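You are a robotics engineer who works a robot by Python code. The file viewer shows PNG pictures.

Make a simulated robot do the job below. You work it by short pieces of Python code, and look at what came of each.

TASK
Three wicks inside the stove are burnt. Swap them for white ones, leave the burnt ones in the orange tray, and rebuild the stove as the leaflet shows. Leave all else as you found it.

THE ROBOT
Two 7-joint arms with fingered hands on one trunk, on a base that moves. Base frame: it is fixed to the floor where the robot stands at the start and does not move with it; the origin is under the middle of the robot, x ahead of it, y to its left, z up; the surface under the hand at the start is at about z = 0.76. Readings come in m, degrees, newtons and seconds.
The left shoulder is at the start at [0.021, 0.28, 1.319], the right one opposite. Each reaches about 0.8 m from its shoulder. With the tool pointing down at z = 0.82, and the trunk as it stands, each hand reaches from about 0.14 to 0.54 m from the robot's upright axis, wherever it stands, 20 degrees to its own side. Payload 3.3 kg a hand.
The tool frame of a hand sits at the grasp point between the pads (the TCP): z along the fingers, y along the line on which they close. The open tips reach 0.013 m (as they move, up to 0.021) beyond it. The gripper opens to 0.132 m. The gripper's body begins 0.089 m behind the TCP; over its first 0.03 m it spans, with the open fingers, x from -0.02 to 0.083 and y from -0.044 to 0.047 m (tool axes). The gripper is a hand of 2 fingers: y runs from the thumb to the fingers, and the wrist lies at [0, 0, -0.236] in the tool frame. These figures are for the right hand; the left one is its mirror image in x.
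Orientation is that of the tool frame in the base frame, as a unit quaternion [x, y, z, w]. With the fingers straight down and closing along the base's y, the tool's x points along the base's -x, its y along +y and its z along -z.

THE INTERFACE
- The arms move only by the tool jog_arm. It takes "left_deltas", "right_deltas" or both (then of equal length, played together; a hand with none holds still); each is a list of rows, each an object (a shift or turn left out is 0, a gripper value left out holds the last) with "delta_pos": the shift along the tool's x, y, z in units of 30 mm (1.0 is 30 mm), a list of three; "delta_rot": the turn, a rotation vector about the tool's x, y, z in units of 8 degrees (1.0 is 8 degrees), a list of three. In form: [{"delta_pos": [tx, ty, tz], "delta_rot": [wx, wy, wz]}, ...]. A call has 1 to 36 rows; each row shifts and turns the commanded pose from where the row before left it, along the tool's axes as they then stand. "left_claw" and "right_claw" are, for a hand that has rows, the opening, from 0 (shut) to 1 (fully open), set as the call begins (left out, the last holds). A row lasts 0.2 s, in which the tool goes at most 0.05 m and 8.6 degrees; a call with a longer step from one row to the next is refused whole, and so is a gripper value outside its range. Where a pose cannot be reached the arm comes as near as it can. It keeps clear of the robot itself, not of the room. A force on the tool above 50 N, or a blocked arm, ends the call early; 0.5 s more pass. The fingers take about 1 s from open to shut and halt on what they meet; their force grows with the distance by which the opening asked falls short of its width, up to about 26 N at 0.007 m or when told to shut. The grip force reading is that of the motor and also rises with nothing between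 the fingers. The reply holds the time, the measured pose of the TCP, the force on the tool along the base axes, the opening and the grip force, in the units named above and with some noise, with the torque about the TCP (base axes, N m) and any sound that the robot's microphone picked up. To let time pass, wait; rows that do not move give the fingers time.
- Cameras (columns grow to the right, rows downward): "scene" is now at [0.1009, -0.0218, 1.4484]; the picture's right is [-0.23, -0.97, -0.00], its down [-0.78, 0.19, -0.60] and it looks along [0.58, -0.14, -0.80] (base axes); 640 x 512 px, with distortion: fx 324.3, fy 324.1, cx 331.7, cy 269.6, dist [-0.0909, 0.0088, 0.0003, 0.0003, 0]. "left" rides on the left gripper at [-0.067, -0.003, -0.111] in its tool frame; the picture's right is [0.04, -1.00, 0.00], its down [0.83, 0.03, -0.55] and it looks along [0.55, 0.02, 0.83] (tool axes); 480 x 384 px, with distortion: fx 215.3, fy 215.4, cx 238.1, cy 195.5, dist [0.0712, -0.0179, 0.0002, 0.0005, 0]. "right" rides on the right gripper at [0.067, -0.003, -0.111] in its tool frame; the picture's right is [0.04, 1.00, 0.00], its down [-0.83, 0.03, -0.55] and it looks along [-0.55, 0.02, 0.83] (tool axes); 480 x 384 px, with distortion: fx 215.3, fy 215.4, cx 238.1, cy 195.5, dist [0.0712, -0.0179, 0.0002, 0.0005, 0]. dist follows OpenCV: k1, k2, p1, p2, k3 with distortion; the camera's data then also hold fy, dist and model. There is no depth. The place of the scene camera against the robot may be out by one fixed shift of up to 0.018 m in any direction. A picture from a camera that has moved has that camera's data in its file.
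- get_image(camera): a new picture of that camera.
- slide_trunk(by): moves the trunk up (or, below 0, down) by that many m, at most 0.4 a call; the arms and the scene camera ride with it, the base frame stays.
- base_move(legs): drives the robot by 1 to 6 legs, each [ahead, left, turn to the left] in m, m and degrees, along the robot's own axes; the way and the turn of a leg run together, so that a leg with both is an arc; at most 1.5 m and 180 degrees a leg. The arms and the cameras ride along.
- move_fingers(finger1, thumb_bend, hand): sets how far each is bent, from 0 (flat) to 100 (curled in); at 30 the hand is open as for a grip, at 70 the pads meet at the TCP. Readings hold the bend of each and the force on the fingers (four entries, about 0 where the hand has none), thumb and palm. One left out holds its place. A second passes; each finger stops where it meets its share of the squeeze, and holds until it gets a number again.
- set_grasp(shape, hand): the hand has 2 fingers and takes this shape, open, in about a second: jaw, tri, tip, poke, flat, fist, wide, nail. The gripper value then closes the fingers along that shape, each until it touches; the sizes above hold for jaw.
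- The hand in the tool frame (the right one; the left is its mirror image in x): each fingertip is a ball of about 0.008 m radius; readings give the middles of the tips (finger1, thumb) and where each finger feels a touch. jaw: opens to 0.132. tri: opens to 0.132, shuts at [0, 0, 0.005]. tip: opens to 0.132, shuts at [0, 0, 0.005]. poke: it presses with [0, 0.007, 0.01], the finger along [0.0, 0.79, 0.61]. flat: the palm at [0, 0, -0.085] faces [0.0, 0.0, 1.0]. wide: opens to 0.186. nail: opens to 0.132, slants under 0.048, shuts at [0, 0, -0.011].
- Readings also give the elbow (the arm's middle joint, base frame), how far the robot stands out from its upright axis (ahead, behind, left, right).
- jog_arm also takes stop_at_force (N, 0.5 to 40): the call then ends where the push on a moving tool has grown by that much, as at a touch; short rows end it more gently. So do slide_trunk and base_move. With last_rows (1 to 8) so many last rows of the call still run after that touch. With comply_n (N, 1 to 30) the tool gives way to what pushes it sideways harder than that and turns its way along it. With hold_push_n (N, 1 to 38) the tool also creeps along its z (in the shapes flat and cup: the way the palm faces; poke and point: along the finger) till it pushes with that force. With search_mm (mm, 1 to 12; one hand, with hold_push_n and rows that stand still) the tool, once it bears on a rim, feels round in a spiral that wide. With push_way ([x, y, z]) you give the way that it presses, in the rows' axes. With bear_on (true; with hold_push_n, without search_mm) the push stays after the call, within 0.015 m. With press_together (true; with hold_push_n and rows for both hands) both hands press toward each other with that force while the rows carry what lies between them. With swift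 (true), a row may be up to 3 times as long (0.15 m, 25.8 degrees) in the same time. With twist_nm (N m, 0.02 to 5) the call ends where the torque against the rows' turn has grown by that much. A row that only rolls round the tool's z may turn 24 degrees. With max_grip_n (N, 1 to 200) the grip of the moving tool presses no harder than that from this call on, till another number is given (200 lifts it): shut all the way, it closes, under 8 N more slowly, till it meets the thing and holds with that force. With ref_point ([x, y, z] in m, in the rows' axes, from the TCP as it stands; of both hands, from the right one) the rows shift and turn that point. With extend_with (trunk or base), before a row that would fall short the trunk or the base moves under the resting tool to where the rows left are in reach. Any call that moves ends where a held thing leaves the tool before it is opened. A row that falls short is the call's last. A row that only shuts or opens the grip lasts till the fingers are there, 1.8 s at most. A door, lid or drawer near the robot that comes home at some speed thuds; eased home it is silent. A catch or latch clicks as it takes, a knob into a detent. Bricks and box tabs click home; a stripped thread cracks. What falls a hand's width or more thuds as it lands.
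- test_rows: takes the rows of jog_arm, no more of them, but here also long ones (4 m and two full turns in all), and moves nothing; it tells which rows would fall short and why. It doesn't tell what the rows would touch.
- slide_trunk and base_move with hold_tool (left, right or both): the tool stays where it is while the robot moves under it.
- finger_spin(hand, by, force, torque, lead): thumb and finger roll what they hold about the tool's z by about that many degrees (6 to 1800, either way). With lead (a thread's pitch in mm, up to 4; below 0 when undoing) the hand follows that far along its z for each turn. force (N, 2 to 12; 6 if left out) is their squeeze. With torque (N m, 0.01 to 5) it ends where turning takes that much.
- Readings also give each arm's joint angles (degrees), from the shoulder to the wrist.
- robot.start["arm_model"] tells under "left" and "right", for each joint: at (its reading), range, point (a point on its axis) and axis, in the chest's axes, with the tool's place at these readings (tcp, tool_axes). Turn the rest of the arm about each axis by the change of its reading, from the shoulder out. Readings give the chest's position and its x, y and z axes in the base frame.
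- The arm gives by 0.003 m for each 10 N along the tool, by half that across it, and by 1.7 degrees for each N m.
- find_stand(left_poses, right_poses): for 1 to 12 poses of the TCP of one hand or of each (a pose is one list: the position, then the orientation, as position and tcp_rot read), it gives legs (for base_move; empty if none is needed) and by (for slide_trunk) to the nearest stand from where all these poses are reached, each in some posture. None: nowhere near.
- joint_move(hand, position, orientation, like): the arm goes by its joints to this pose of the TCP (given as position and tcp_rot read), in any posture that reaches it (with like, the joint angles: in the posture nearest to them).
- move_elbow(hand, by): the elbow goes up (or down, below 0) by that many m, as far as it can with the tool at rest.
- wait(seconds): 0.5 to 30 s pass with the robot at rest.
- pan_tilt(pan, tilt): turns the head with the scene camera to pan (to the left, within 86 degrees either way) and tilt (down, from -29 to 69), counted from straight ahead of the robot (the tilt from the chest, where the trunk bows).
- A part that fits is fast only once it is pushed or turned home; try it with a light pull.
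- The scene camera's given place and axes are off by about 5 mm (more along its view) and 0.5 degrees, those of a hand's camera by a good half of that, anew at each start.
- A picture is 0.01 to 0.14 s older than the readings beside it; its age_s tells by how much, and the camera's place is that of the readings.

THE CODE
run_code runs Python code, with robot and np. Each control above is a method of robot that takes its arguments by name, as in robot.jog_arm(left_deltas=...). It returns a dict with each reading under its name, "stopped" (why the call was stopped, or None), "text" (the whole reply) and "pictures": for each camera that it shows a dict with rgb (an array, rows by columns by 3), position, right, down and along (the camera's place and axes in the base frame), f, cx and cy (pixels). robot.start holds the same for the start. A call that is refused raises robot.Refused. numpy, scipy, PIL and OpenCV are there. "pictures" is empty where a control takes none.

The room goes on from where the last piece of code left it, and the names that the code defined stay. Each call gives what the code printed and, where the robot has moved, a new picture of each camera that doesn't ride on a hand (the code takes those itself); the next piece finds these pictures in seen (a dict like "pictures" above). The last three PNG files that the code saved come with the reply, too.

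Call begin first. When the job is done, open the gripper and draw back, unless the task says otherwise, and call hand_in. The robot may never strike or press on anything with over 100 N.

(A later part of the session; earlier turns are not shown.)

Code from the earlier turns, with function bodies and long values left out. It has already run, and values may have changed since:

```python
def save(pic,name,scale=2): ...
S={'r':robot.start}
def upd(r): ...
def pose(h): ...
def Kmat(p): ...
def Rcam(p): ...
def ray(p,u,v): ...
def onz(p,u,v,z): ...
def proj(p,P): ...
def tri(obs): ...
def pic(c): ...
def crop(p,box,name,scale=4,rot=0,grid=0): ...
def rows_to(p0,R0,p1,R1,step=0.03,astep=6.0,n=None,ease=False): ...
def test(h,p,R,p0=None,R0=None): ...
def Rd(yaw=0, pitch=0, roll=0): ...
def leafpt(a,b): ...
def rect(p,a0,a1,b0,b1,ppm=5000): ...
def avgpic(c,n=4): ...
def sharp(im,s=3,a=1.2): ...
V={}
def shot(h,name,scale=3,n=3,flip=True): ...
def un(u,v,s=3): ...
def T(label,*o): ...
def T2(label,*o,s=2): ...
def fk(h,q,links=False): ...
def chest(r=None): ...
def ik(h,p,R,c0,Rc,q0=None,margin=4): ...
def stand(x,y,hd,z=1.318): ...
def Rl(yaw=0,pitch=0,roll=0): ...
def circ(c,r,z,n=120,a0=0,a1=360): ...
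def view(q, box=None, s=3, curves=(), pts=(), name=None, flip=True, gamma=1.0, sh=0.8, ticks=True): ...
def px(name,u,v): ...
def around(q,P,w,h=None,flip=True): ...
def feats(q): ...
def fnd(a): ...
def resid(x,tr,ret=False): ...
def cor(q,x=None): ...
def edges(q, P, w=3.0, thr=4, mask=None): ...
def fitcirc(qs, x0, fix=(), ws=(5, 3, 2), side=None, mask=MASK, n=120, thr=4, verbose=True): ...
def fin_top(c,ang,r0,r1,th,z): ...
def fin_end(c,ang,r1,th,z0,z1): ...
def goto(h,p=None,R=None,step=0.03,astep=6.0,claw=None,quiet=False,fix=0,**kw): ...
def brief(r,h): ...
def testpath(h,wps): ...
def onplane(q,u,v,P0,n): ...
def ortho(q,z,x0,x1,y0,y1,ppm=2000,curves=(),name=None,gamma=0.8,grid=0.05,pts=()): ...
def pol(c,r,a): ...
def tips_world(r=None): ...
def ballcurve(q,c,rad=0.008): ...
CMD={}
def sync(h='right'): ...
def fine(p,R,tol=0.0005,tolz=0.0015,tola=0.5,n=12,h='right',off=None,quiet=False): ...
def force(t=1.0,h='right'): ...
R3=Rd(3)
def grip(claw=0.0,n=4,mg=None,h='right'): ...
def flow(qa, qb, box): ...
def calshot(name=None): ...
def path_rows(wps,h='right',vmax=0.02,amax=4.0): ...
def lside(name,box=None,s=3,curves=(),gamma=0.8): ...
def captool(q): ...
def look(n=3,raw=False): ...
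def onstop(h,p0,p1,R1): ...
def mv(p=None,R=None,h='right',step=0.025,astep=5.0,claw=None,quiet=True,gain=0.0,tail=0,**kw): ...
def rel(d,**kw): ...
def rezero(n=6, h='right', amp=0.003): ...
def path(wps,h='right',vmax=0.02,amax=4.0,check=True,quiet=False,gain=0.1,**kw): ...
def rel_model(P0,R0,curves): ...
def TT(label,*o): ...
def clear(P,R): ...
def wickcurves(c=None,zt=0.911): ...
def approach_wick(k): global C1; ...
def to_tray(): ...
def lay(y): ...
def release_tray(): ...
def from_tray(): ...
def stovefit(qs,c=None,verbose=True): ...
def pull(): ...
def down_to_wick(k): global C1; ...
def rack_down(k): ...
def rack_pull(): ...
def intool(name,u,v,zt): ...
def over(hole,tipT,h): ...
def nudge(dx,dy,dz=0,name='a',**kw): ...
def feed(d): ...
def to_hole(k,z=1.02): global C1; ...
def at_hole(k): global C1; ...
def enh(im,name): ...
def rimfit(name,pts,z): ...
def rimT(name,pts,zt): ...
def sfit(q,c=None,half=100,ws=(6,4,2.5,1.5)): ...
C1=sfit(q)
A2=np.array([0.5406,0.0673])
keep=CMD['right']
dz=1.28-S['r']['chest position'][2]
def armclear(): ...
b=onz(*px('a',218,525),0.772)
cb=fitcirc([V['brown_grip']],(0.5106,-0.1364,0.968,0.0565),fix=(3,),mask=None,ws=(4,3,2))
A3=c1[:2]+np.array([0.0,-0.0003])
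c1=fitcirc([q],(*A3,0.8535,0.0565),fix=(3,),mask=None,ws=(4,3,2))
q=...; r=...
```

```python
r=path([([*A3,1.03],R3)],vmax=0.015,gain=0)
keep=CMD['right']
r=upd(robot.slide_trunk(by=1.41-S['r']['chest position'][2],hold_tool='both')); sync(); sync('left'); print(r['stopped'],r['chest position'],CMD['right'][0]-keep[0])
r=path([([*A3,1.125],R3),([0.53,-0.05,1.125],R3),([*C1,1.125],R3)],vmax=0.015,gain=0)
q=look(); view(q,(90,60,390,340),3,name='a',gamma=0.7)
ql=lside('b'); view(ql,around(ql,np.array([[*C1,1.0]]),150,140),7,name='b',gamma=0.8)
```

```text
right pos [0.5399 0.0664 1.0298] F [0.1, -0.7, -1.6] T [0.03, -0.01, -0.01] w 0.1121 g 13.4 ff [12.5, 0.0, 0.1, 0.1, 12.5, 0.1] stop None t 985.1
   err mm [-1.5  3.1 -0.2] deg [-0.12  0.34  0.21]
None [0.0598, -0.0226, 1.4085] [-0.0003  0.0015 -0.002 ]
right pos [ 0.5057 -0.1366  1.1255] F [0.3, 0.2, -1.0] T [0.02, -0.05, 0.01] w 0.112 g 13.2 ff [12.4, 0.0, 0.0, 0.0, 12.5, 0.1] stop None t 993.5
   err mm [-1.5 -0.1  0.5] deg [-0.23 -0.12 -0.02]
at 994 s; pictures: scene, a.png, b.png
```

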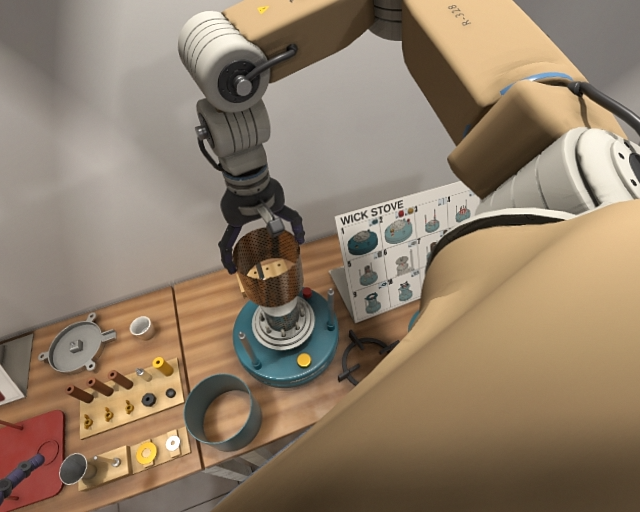

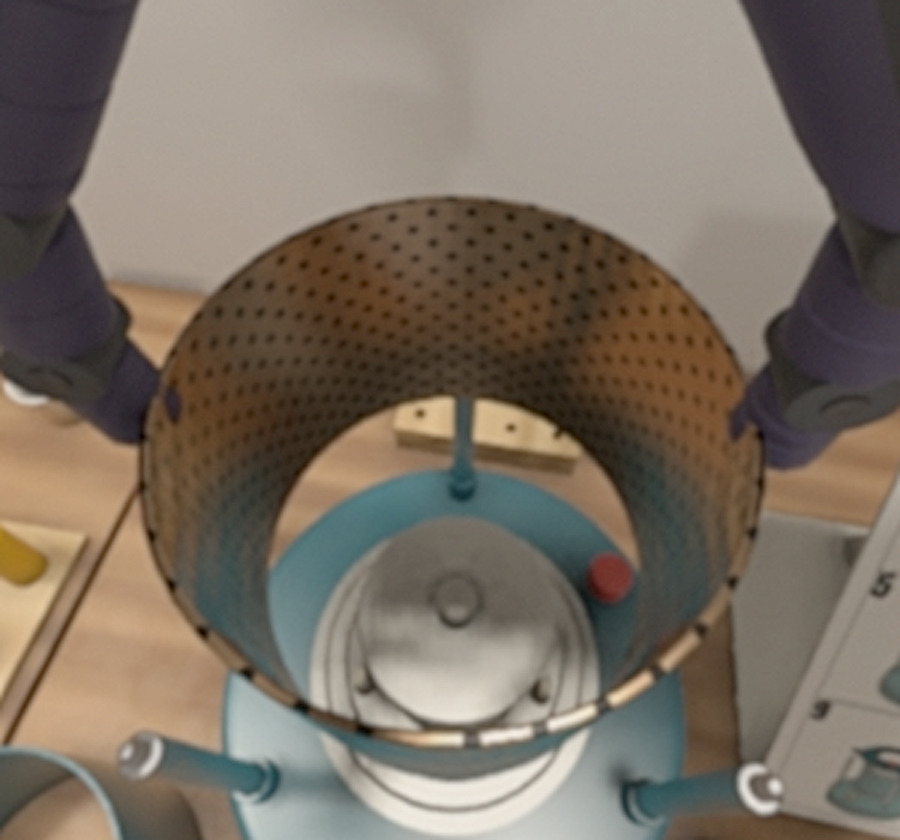

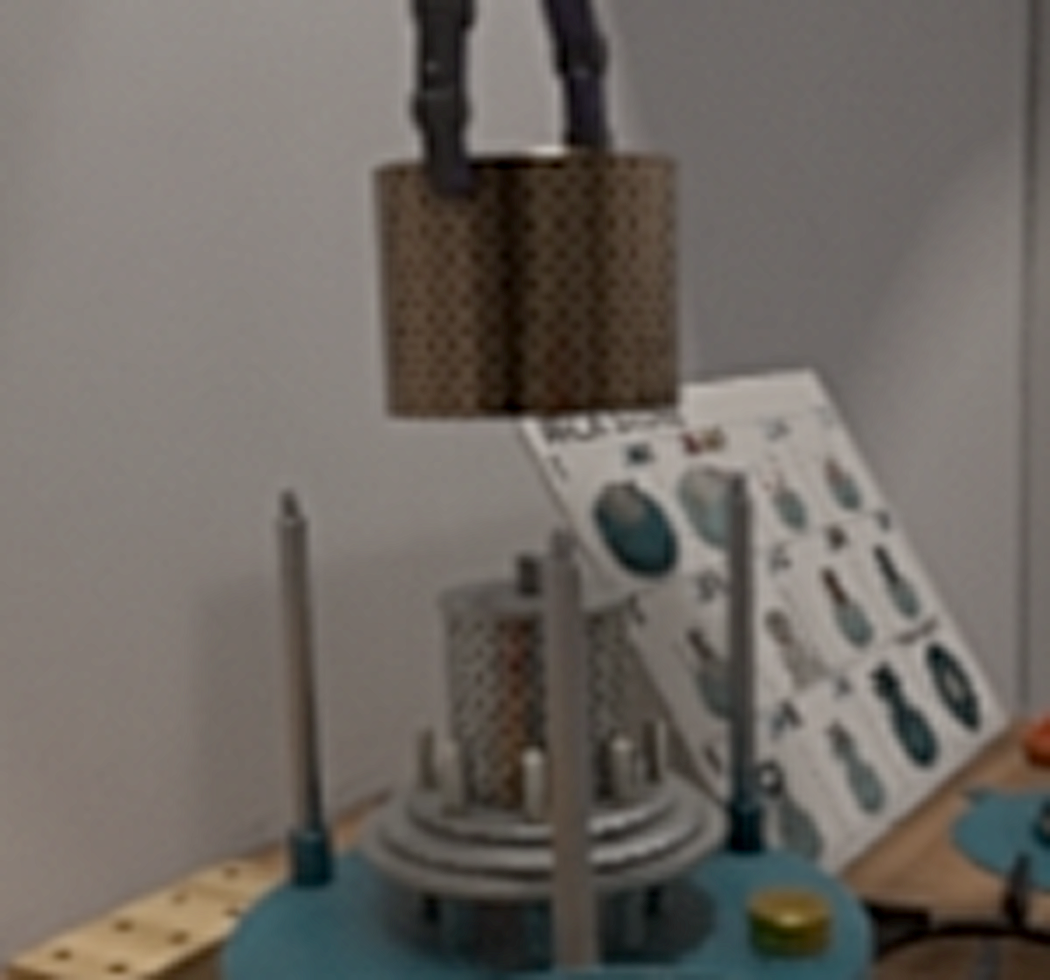

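```python
cref=sfit(V['brown_grip'],(0.511,-0.137),half=60); off=V['brown_grip']['tcp'][0][:2]-cref; print('ref offset',off)
fitcirc([V['brown_grip']],(*cref,0.8706,0.0741),fix=(3,),side=('near',60),mask=None,ws=(4,2.5,1.5),thr=8)
C1=sfit(q,half=60)
r=mv([*(C1+off),1.06],R3,step=0.008,stop_at_force=2.5,quiet=False)
q=look(); C1=sfit(q,half=60)
r=mv([*(C1+off),1.005],R3,step=0.005,stop_at_force=2.5,quiet=False)
q=look(); C1=sfit(q,half=60); print(CMD['right'][0][:2]-C1)
zb=CMD['right'][0][2]-0.087
view(q,(140,150,340,340),5,[circ(C1,0.0741,0.8706),circ(C1,0.0565,zb)],name='a',gamma=0.7)
view(V['brown_grip'],(140,150,340,340),5,[circ(cref,0.0741,0.8706),circ(cref,0.0565,0.879)],name='b',gamma=0.7)
```

```text
circle [ 0.5102 -0.1361  0.8706  0.0741] n 117 med 0.11
ref offset [ 0.0004 -0.0003]
circle [ 0.5102 -0.1361  0.8704  0.0741] n 117 med 0.11
circle [ 0.5107 -0.1362  0.8706  0.0741] n 119 med 0.07
right pos [ 0.51   -0.1347  1.0602] F [0.0, 0.6, -0.7] T [0.02, 0.03, 0.02] w 0.112 g 12.9 ff [12.4, 0.0, 0.0, 0.0, 12.4, 0.0] stop None t 997.0
   err mm [-1.1  1.8  0.2] deg [ 0.   -0.11 -0.14]
circle [ 0.5103 -0.1382  0.8706  0.0741] n 117 med 0.08
right pos [ 0.5101 -0.1375  1.0051] F [0.2, -0.3, -2.0] T [0.02, -0.02, -0.03] w 0.112 g 12.5 ff [12.4, 0.0, 0.0, 0.0, 12.4, 0.1] stop None t 1000.3
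   err mm [-0.6  1.   0.1] deg [ 0.   -0.11 -0.14]
circle [ 0.5097 -0.1373  0.8706  0.0741] n 115 med 0.1
[ 0.001  -0.0013]
at 1001 s; pictures: scene, a.png, b.png
```

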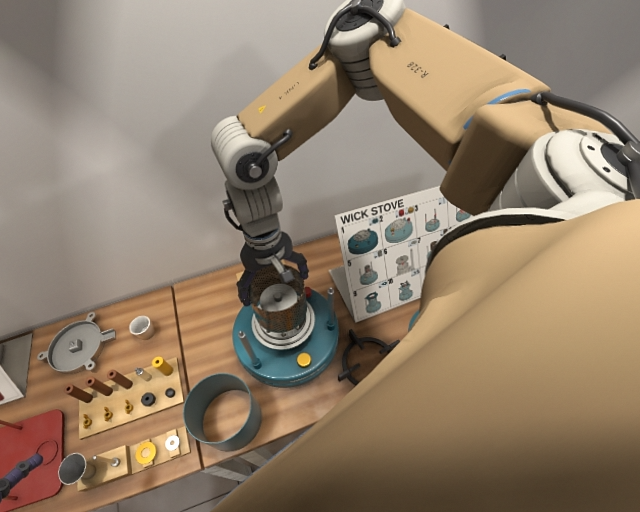

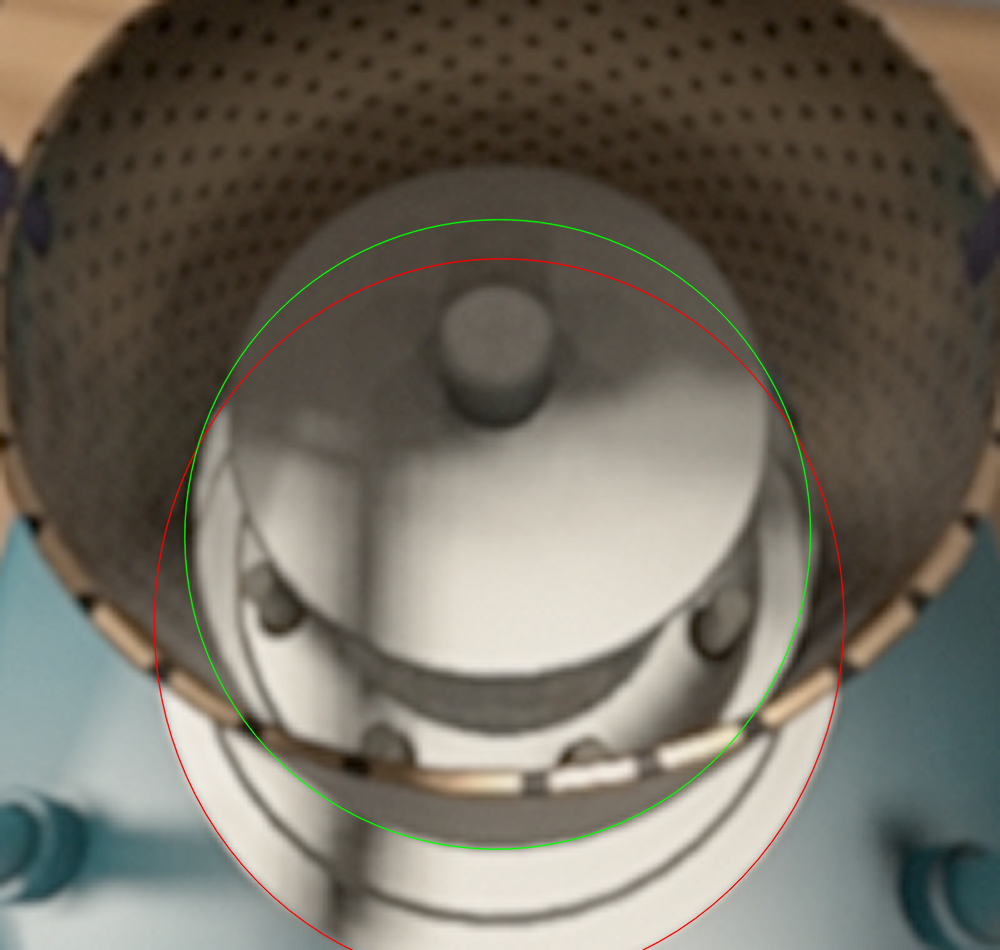

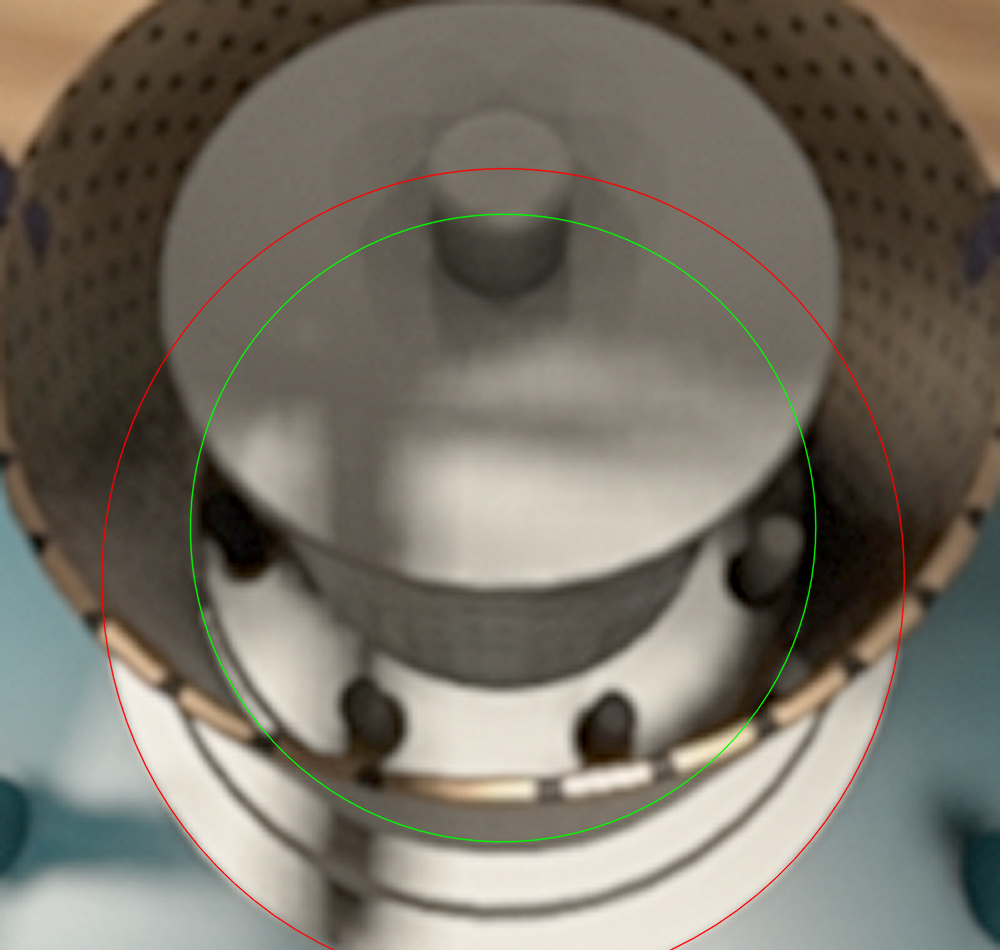

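```python
off2=np.array([0.0004,0.0003])
r=mv([*(C1+off2),1.002],R3,step=0.002)
r=mv([*(C1+off2),0.976],R3,step=0.002,stop_at_force=2,quiet=False)
q=look(); C1=sfit(q,half=55); print(CMD['right'][0][:2]-C1)
zb=CMD['right'][0][2]-0.087
view(q,(140,190,340,340),5,[circ(C1,0.0741,0.8706),circ(C1,0.0575,zb)],name='a',gamma=0.7)
```

```text
right pos [ 0.5107 -0.1362  0.9756] F [0.2, 0.7, -1.4] T [0.04, 0.04, 0.01] w 0.112 g 12.7 ff [12.4, 0.0, 0.0, 0.0, 12.4, 0.0] stop None t 1004.8
   err mm [ 0.6  0.8 -0.4] deg [ 0.01 -0.23 -0.14]
circle [ 0.5104 -0.1385  0.8706  0.0741] n 115 med 0.15
[-0.0002  0.0016]
at 1005 s; pictures: scene, a.png
```

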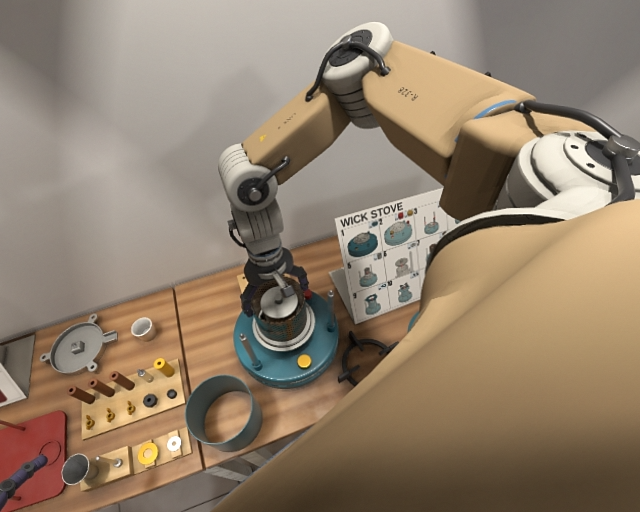

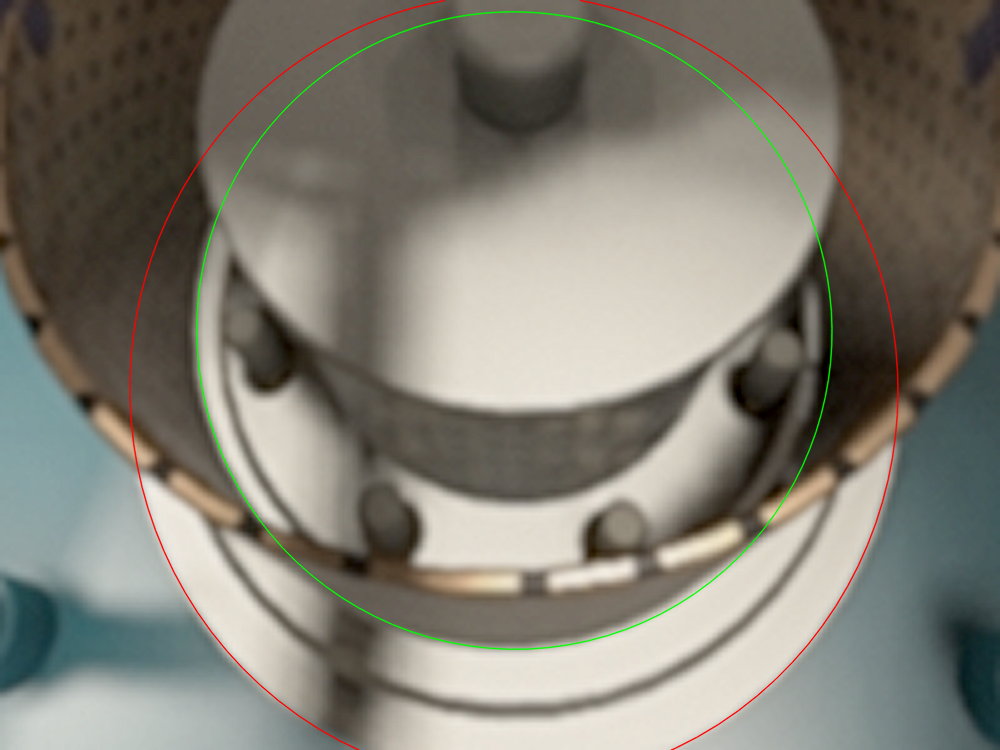

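```python
P=CMD['right'][0]
r=mv([P[0]+0.0002,P[1]-0.0012,0.975],R3,step=0.002)
q=look(); c=sfit(q,half=55); print(CMD['right'][0][:2]-c)
P=CMD['right'][0]
r=mv([P[0],P[1],0.960],R3,step=0.0008,stop_at_force=3,quiet=False)
print(force(0.6),CMD['right'][0])
q=look(); c=sfit(q,half=55); print(CMD['right'][0][:2]-c); fitcirc([q],(*c,0.8706,0.0741),fix=(3,),side=('near',55),mask=None,ws=(4,2.5,1.5),thr=8)
view(q,(140,150,340,340),5,name='a',gamma=0.7)
```

```text
circle [ 0.5104 -0.1384  0.8706  0.0741] n 116 med 0.14
[-0.0001  0.0003]
right pos [ 0.5094 -0.1366  0.9665] F [0.8, 0.1, -0.9] T [0.01, -0.01, 0.02] w 0.1119 g 13.2 ff [11.9, 0.0, 0.0, 0.1, 12.1, 0.1] stop stopped in row 14 (right hand): the force on the tool changed by as much as was asked; the commanded pose now lies on the row's line, as far along as the tool got t 1009.6
   >> stopped in row 14 (right hand): the force on the tool changed by as much as was asked; the commanded pose now lies on the row's line, as far along as the tool got
   err mm [-0.9  1.6  6.5] deg [ 0.12 -0.23 -0.14]
(array([ 0.5, -1. , -0.3]), array([-0.02,  0.  , -0.02])) [ 0.5103 -0.1382  0.9665]
circle [ 0.5102 -0.138   0.8706  0.0741] n 117 med 0.15
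[ 0.0001 -0.0002]
circle [ 0.5104 -0.1379  0.8725  0.0741] n 116 med 0.08
at 1011 s; pictures: scene, a.png
```

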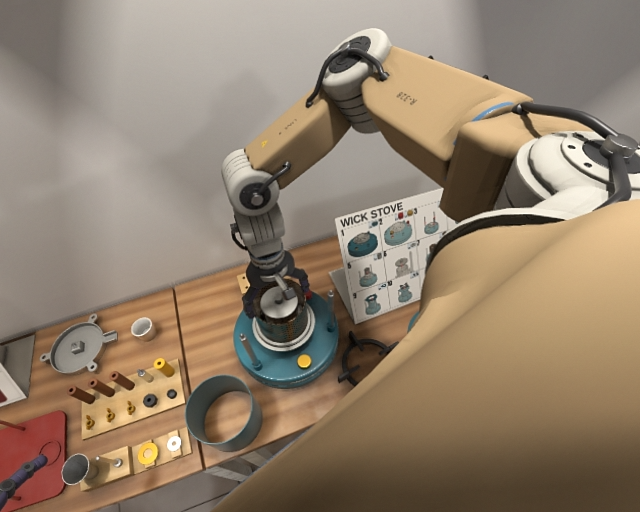

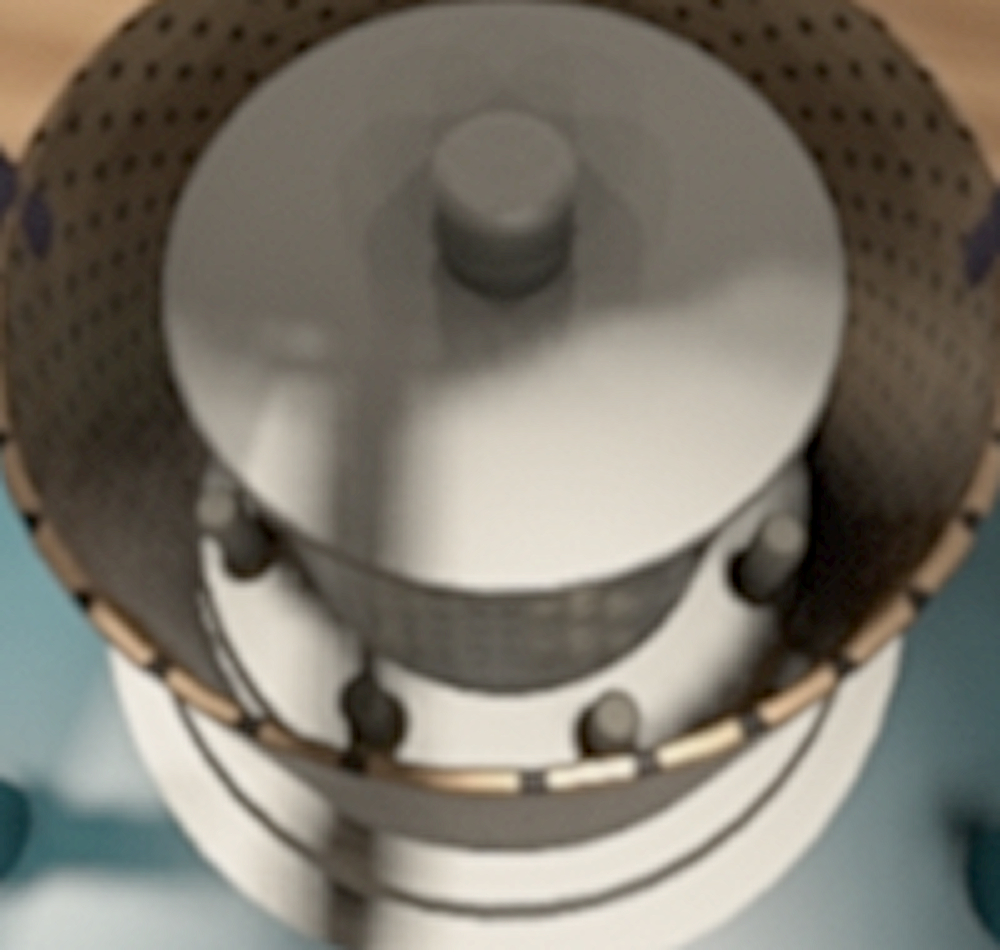

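```python
r=grip(0.97,5)
C1=c
r=mv([*C1,1.06],R3,step=0.006,quiet=False,stop_at_force=4)
q=look(); C1=sfit(q,half=60); cc=fitcirc([q],(*C1,0.968,0.0565),fix=(3,),mask=None,ws=(4,3,2)); view(q,(140,150,340,340),5,[circ(C1,0.0565,0.9685)],name='a',gamma=0.7); V['brown_done']=q
view(V['drumA'],(40,40,440,384),2.5,name='b',gamma=0.7); print(V['drumA']['tcp'][0])
view(V['drum_grip'],(40,40,440,384),2.5,name='c',gamma=0.7); print(V['drum_grip']['tcp'][0])
```

```text
right pos [ 0.5092 -0.1364  0.9664] F [-0.2, 0.0, 0.5] T [0.02, 0.01, -0.02] w 0.1284 g 0.1 ff [0.0, 0.0, 0.1, 0.0, 0.1, 0.0] stop None t 1012.6
   tips [[0.0005, 0.0714, 0.0056], [-0.0004, -0.0734, 0.0052]]
right pos [ 0.5093 -0.1375  1.0593] F [-0.2, 0.8, -0.2] T [0.02, 0.04, 0.0] w 0.1284 g 0.1 ff [0.1, 0.0, 0.1, 0.0, 0.1, 0.0] stop None t 1016.7
   err mm [-0.9  0.5 -0.7] deg [ 0.12 -0.23 -0.14]
circle [ 0.5102 -0.1375  0.8706  0.0741] n 117 med 0.15
circle [ 0.5115 -0.1373  0.9686  0.0565] n 104 med 0.37
[0.3858 0.0589 0.9493]
[ 0.5095 -0.1371  0.9825]
at 1017 s; pictures: scene, a.png, b.png, c.png
```

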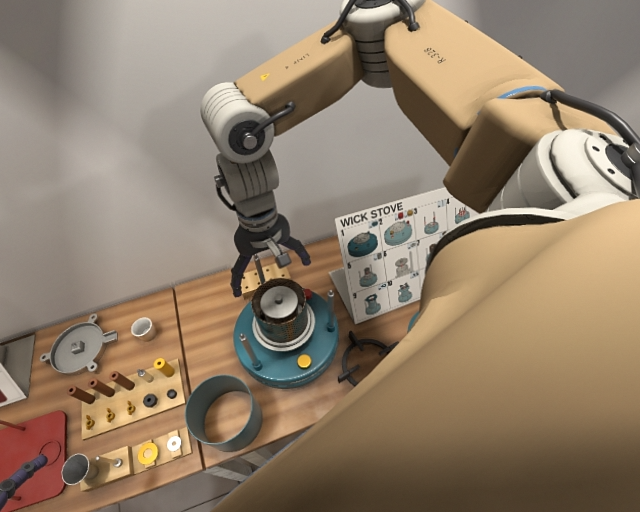

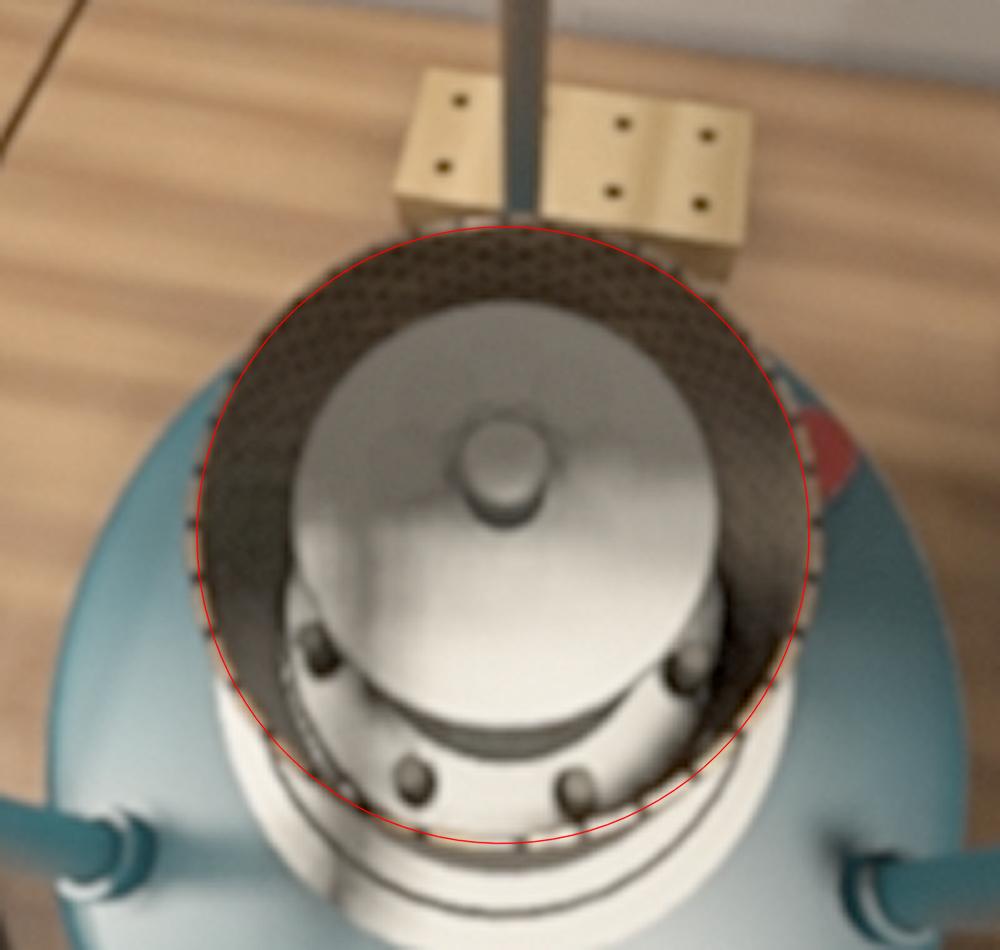

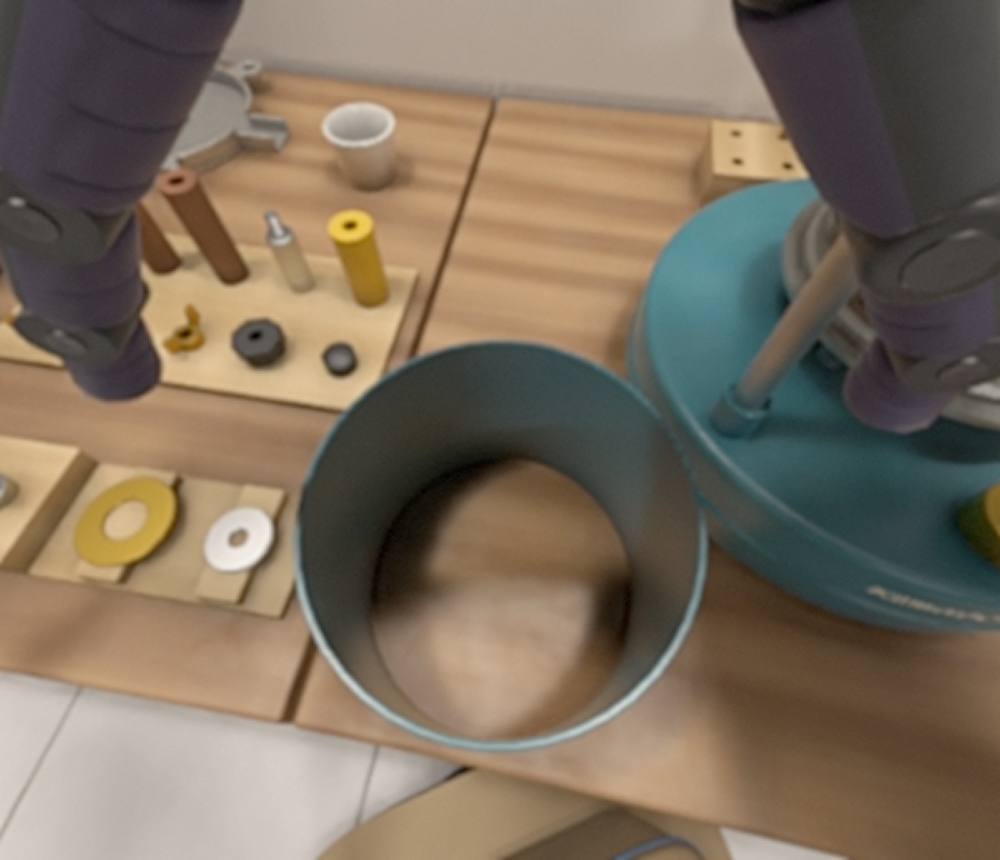

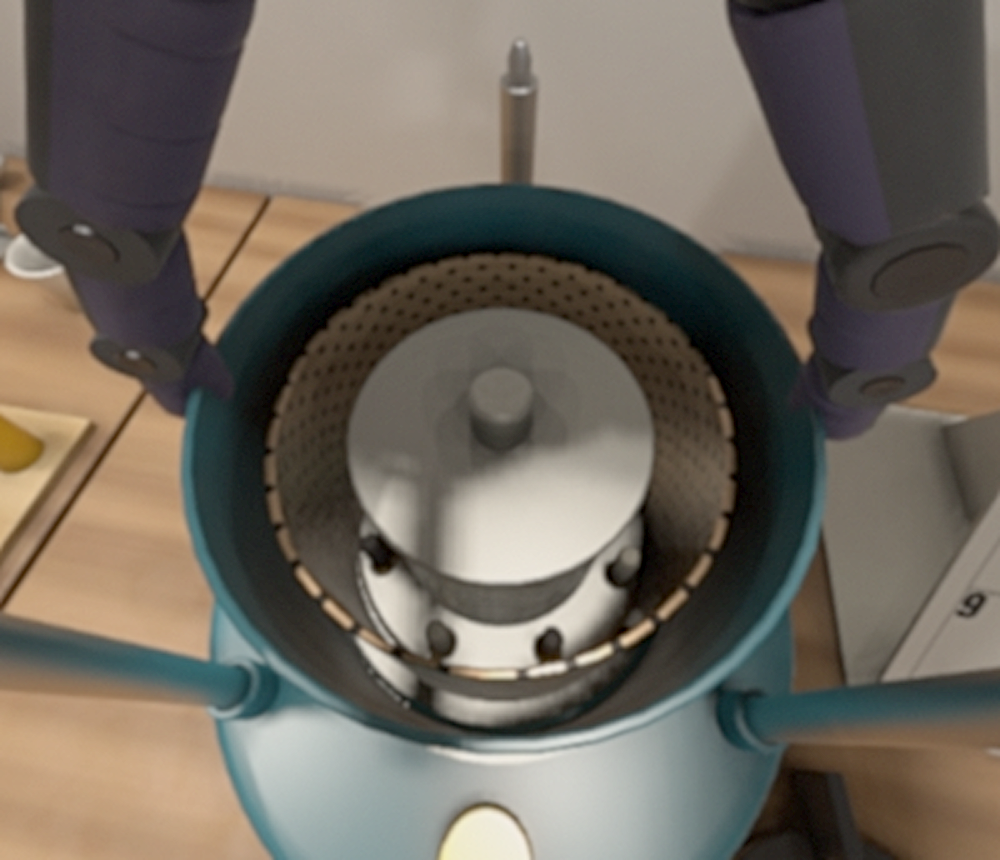

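```python
r=mv([*C1,1.08],R3,step=0.01)
r=upd(robot.set_grasp(shape='wide',hand='right')); r=grip(0.84,5)
A1=np.array([0.3858,0.0589])
r=path([([*A1,1.08],R3),([*A1,0.9493],R3)],vmax=0.018,gain=0)
print(armclear())
q=look(); view(q,(40,40,440,384),2.5,name='a',gamma=0.7)
c0=fitcirc([V['drumA']],(0.386,0.0594,0.879,0.069),fix=(3,),mask=None,ws=(4,3,2))
c1=fitcirc([q],(0.386,0.0594,0.879,0.069),fix=(3,),mask=None,ws=(6,4,3,2))
cd=fitcirc([V['drum_grip']],(0.510,-0.137,0.986,0.069),fix=(3,),mask=None,ws=(4,3,2)); print(V['drum_grip']['tcp'][0]-cd[:3])
```

```text
right pos [ 0.5093 -0.1366  1.0785] F [0.2, -0.7, 0.0] T [0.01, 0.03, -0.03] w 0.1558 g 0.0 ff [0.0, 0.0, 0.0, 0.1, 0.0, 0.0] stop None t 1021.1
   tips [[0.0005, 0.0853, -0.0024], [-0.0001, -0.0858, -0.0033]]
right pos [0.3855 0.059  0.9482] F [0.0, -0.1, 0.2] T [0.05, -0.01, 0.02] w 0.1559 g 0.0 ff [0.0, 0.1, 0.0, 0.1, 0.0, 0.1] stop None t 1026.8
   err mm [-0.3  0.1 -1.1] deg [ 0.12 -0.23 -0.02]
{'B': 0.351, 'L': 0.216, 'R': 0.343}
circle [0.388  0.0595 0.8723 0.069 ] n 120 med 0.19
circle [0.3876 0.0589 0.874  0.069 ] n 120 med 0.15
circle [ 0.5095 -0.1371  0.9863  0.069 ] n 111 med 0.19
[ 0.      0.     -0.0038]
at 1027 s; pictures: scene, a.png
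```

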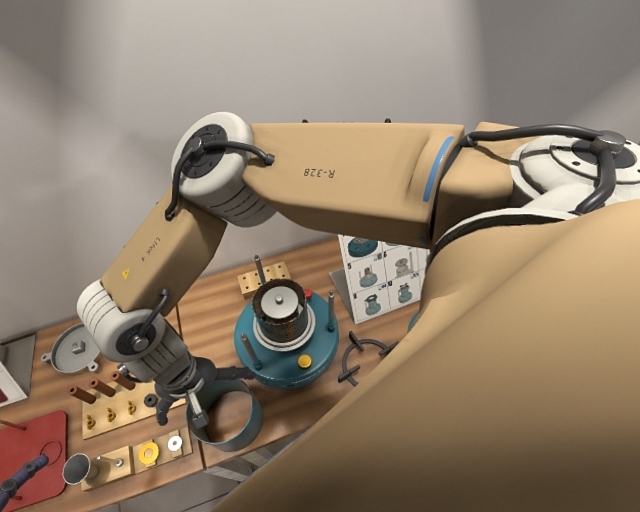

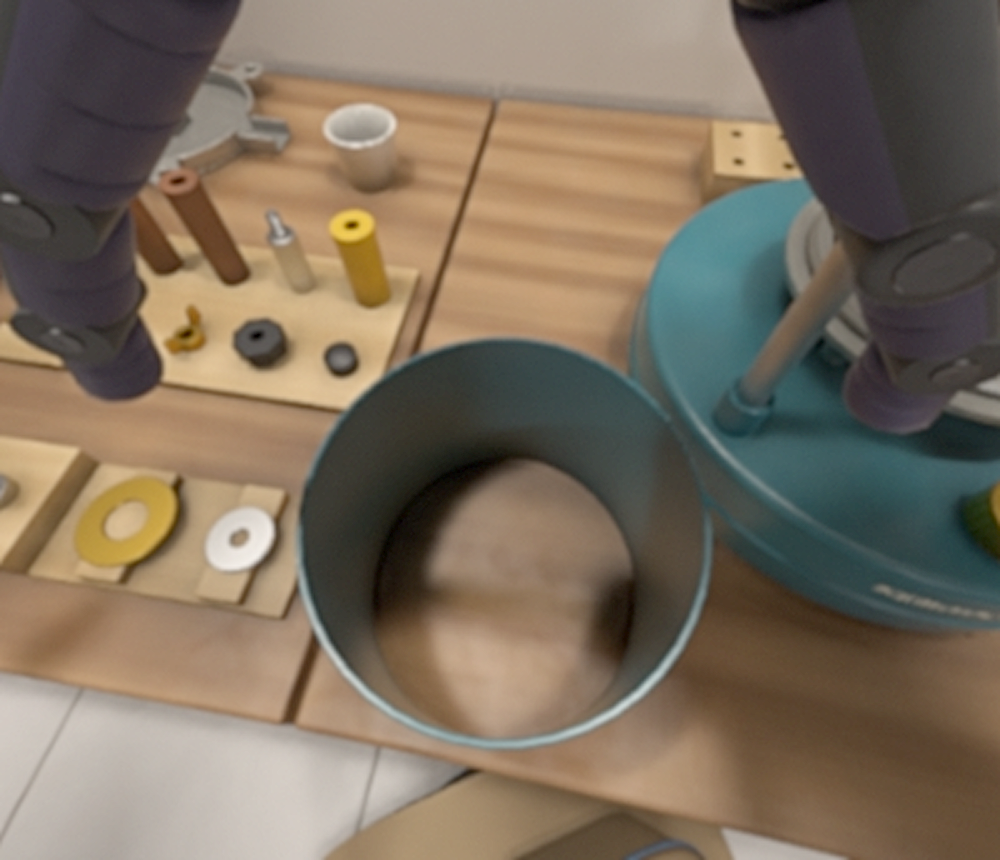

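```python
A4=np.array([0.3856,0.0588])
r=mv([*A4,0.905],R3,step=0.006,stop_at_force=3,quiet=False)
r=mv([*A4,0.8762],R3,step=0.004,stop_at_force=2.5,quiet=False)
q=look(); view(q,(40,40,440,384),2.5,name='a',gamma=0.7)
c1=fitcirc([q],(*A4,0.880,0.069),fix=(3,),mask=None,ws=(4,3,2)); print(CMD['right'][0]-c1[:3])
```

```text
right pos [0.3853 0.0601 0.9037] F [0.1, -0.6, -0.2] T [-0.01, 0.02, 0.03] w 0.1559 g 0.1 ff [0.0, 0.1, 0.1, 0.1, 0.0, 0.0] stop None t 1029.6
   err mm [-0.3  1.3 -1.3] deg [ 0.12 -0.23 -0.02]
right pos [0.3849 0.0588 0.8754] F [0.3, -0.6, -0.6] T [0.02, -0.02, 0.02] w 0.1559 g 0.1 ff [0.1, 0.0, 0.1, 0.0, 0.0, 0.1] stop None t 1031.5
   err mm [-0.7  0.  -0.8] deg [ 0.12 -0.34 -0.25]
circle [0.3862 0.0581 0.8766 0.069 ] n 110 med 0.36
[-0.0006  0.0007 -0.0004]
at 1032 s; pictures: scene, a.png
```

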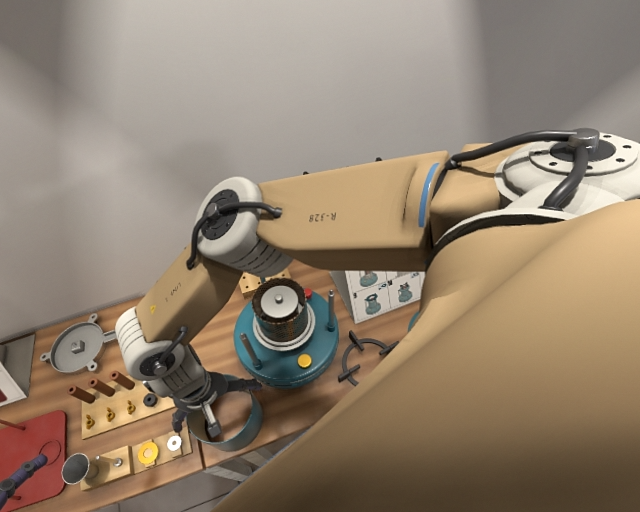

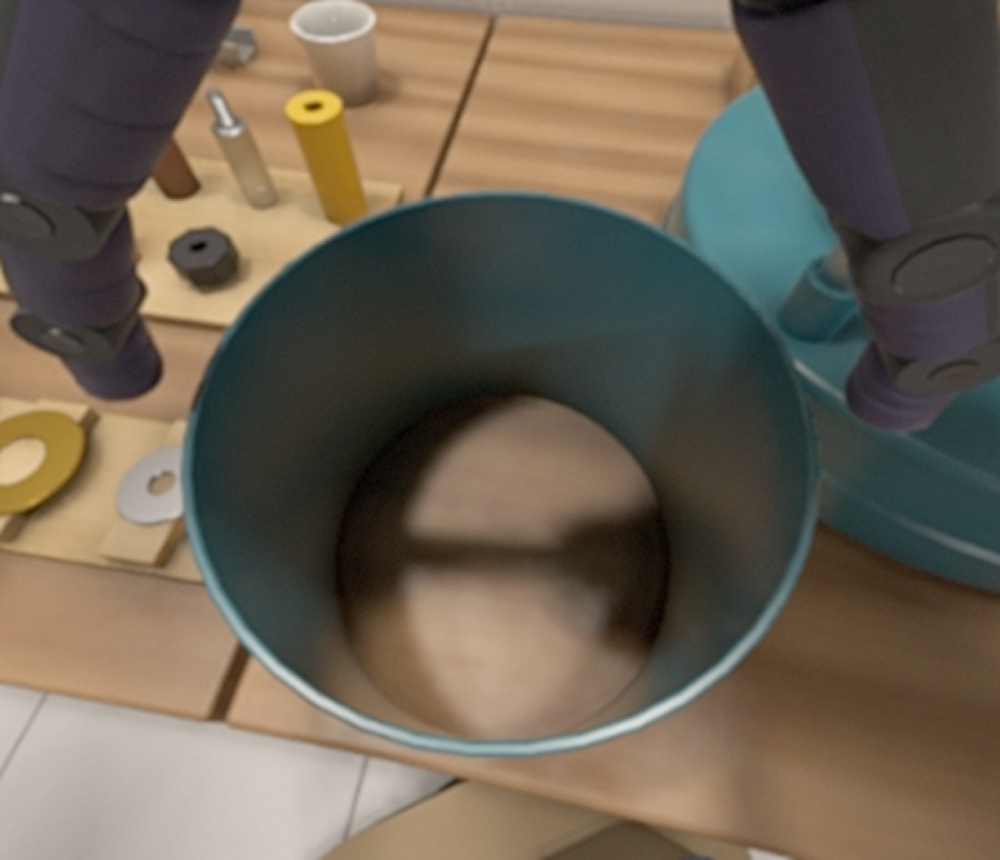

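```python
r=rel([-0.0004,0.0004,-0.0027],step=0.002)
r=grip(0.0,6,mg=20)
q=look(); view(q,(40,40,440,384),2.5,name='b',gamma=0.7)
r=rel([0,0,0.025],step=0.003,stop_at_force=8,quiet=False)
q=look(); view(q,(40,40,440,384),2.5,name='a',gamma=0.7); V['drum_held']=q
```

```text
right pos [0.3856 0.0596 0.8742] F [-0.8, 0.7, 3.8] T [-0.28, -0.02, 0.05] w 0.1292 g 20.2 ff [21.7, 0.1, 0.0, 0.1, 21.3, 0.0] stop None t 1035.1
   tips [[0.0, 0.0731, 0.0048], [-0.0002, -0.0772, 0.0028]]
right pos [0.3863 0.0613 0.8969] F [-0.1, -0.6, -2.8] T [0.0, -0.02, 0.02] w 0.1296 g 19.9 ff [22.1, 0.1, 0.0, 0.0, 21.5, 0.0] stop None t 1037.8
   err mm [ 1.1  2.1 -1.6] deg [ 0.12 -0.34 -0.14]
at 1038 s; pictures: scene, b.png, a.png
```

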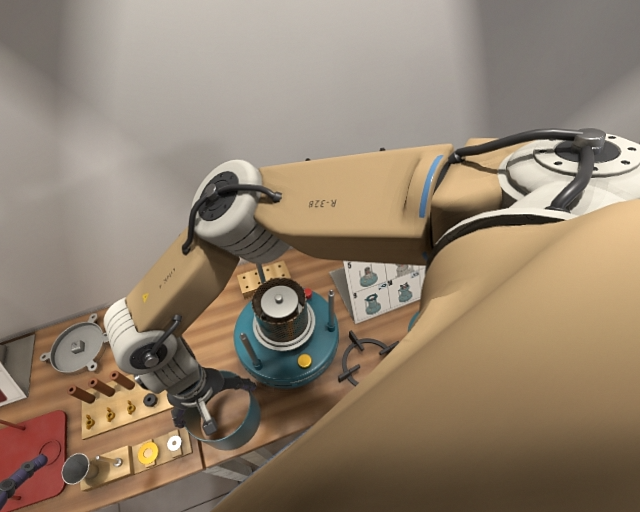

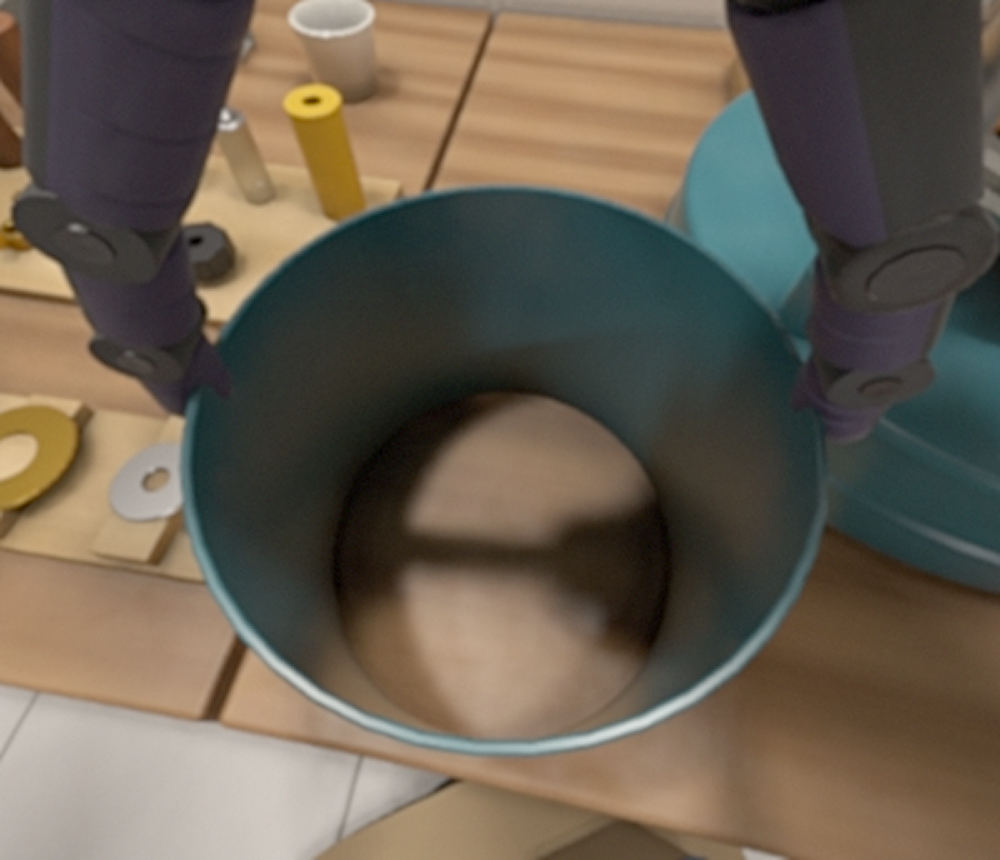

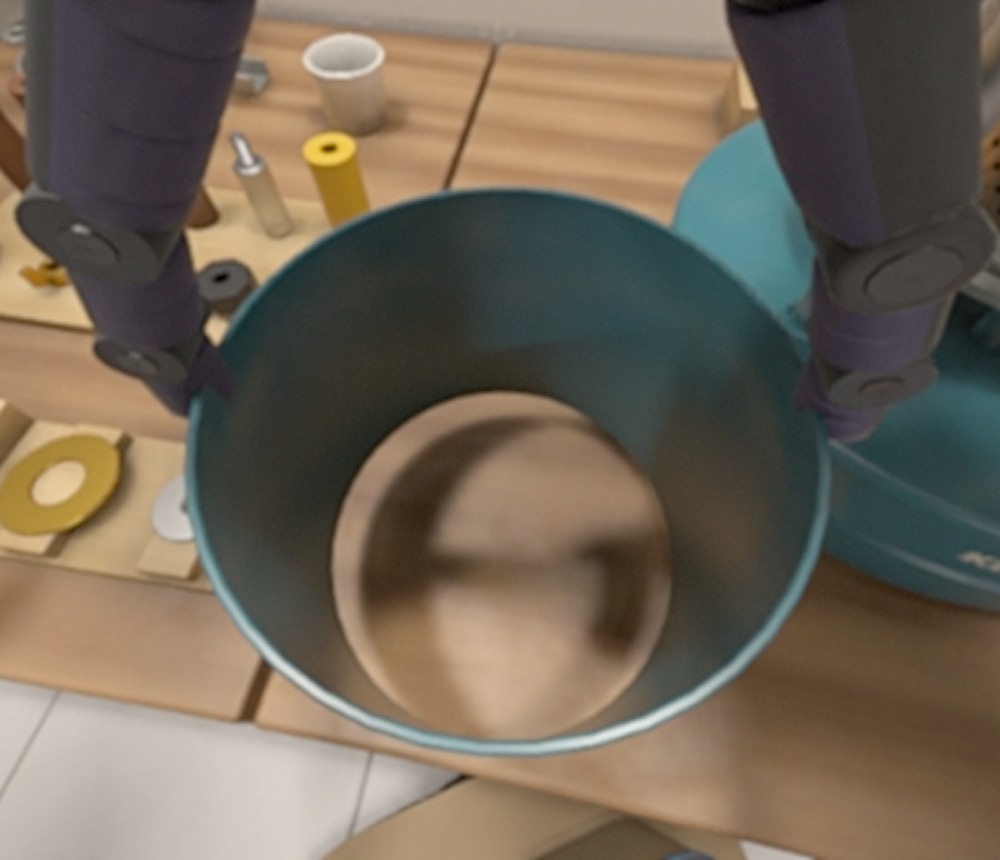

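```python
P=CMD['right'][0]
r=path([([P[0],P[1],1.15],R3)],vmax=0.015,gain=0)
if not r['bad']: r=path([([*C1,1.15],R3)],vmax=0.012,gain=0)
q=look(); view(q,(40,40,440,384),2.5,name='a',gamma=0.7)
ql=lside('b'); view(ql,around(ql,np.array([[*C1,1.0]]),160,150),6.5,name='b',gamma=0.8)
```

```text
right pos [0.3845 0.0599 1.1482] F [-1.0, 0.3, -1.9] T [0.02, 0.01, 0.03] w 0.1302 g 19.6 ff [22.0, 0.1, 0.0, 0.0, 21.1, 0.0] stop None t 1042.6
   err mm [-0.7  0.7 -1.8] deg [ 0.12 -0.34 -0.14]
right pos [ 0.5078 -0.1386  1.1486] F [-0.4, 0.4, -1.7] T [0.02, 0.01, 0.02] w 0.1302 g 20.2 ff [21.7, 0.0, 0.0, 0.1, 20.9, 0.1] stop None t 1047.9
   err mm [-2.4 -1.1 -1.4] deg [ 0.24 -0.34 -0.14]
at 1048 s; pictures: scene, a.png, b.png
```

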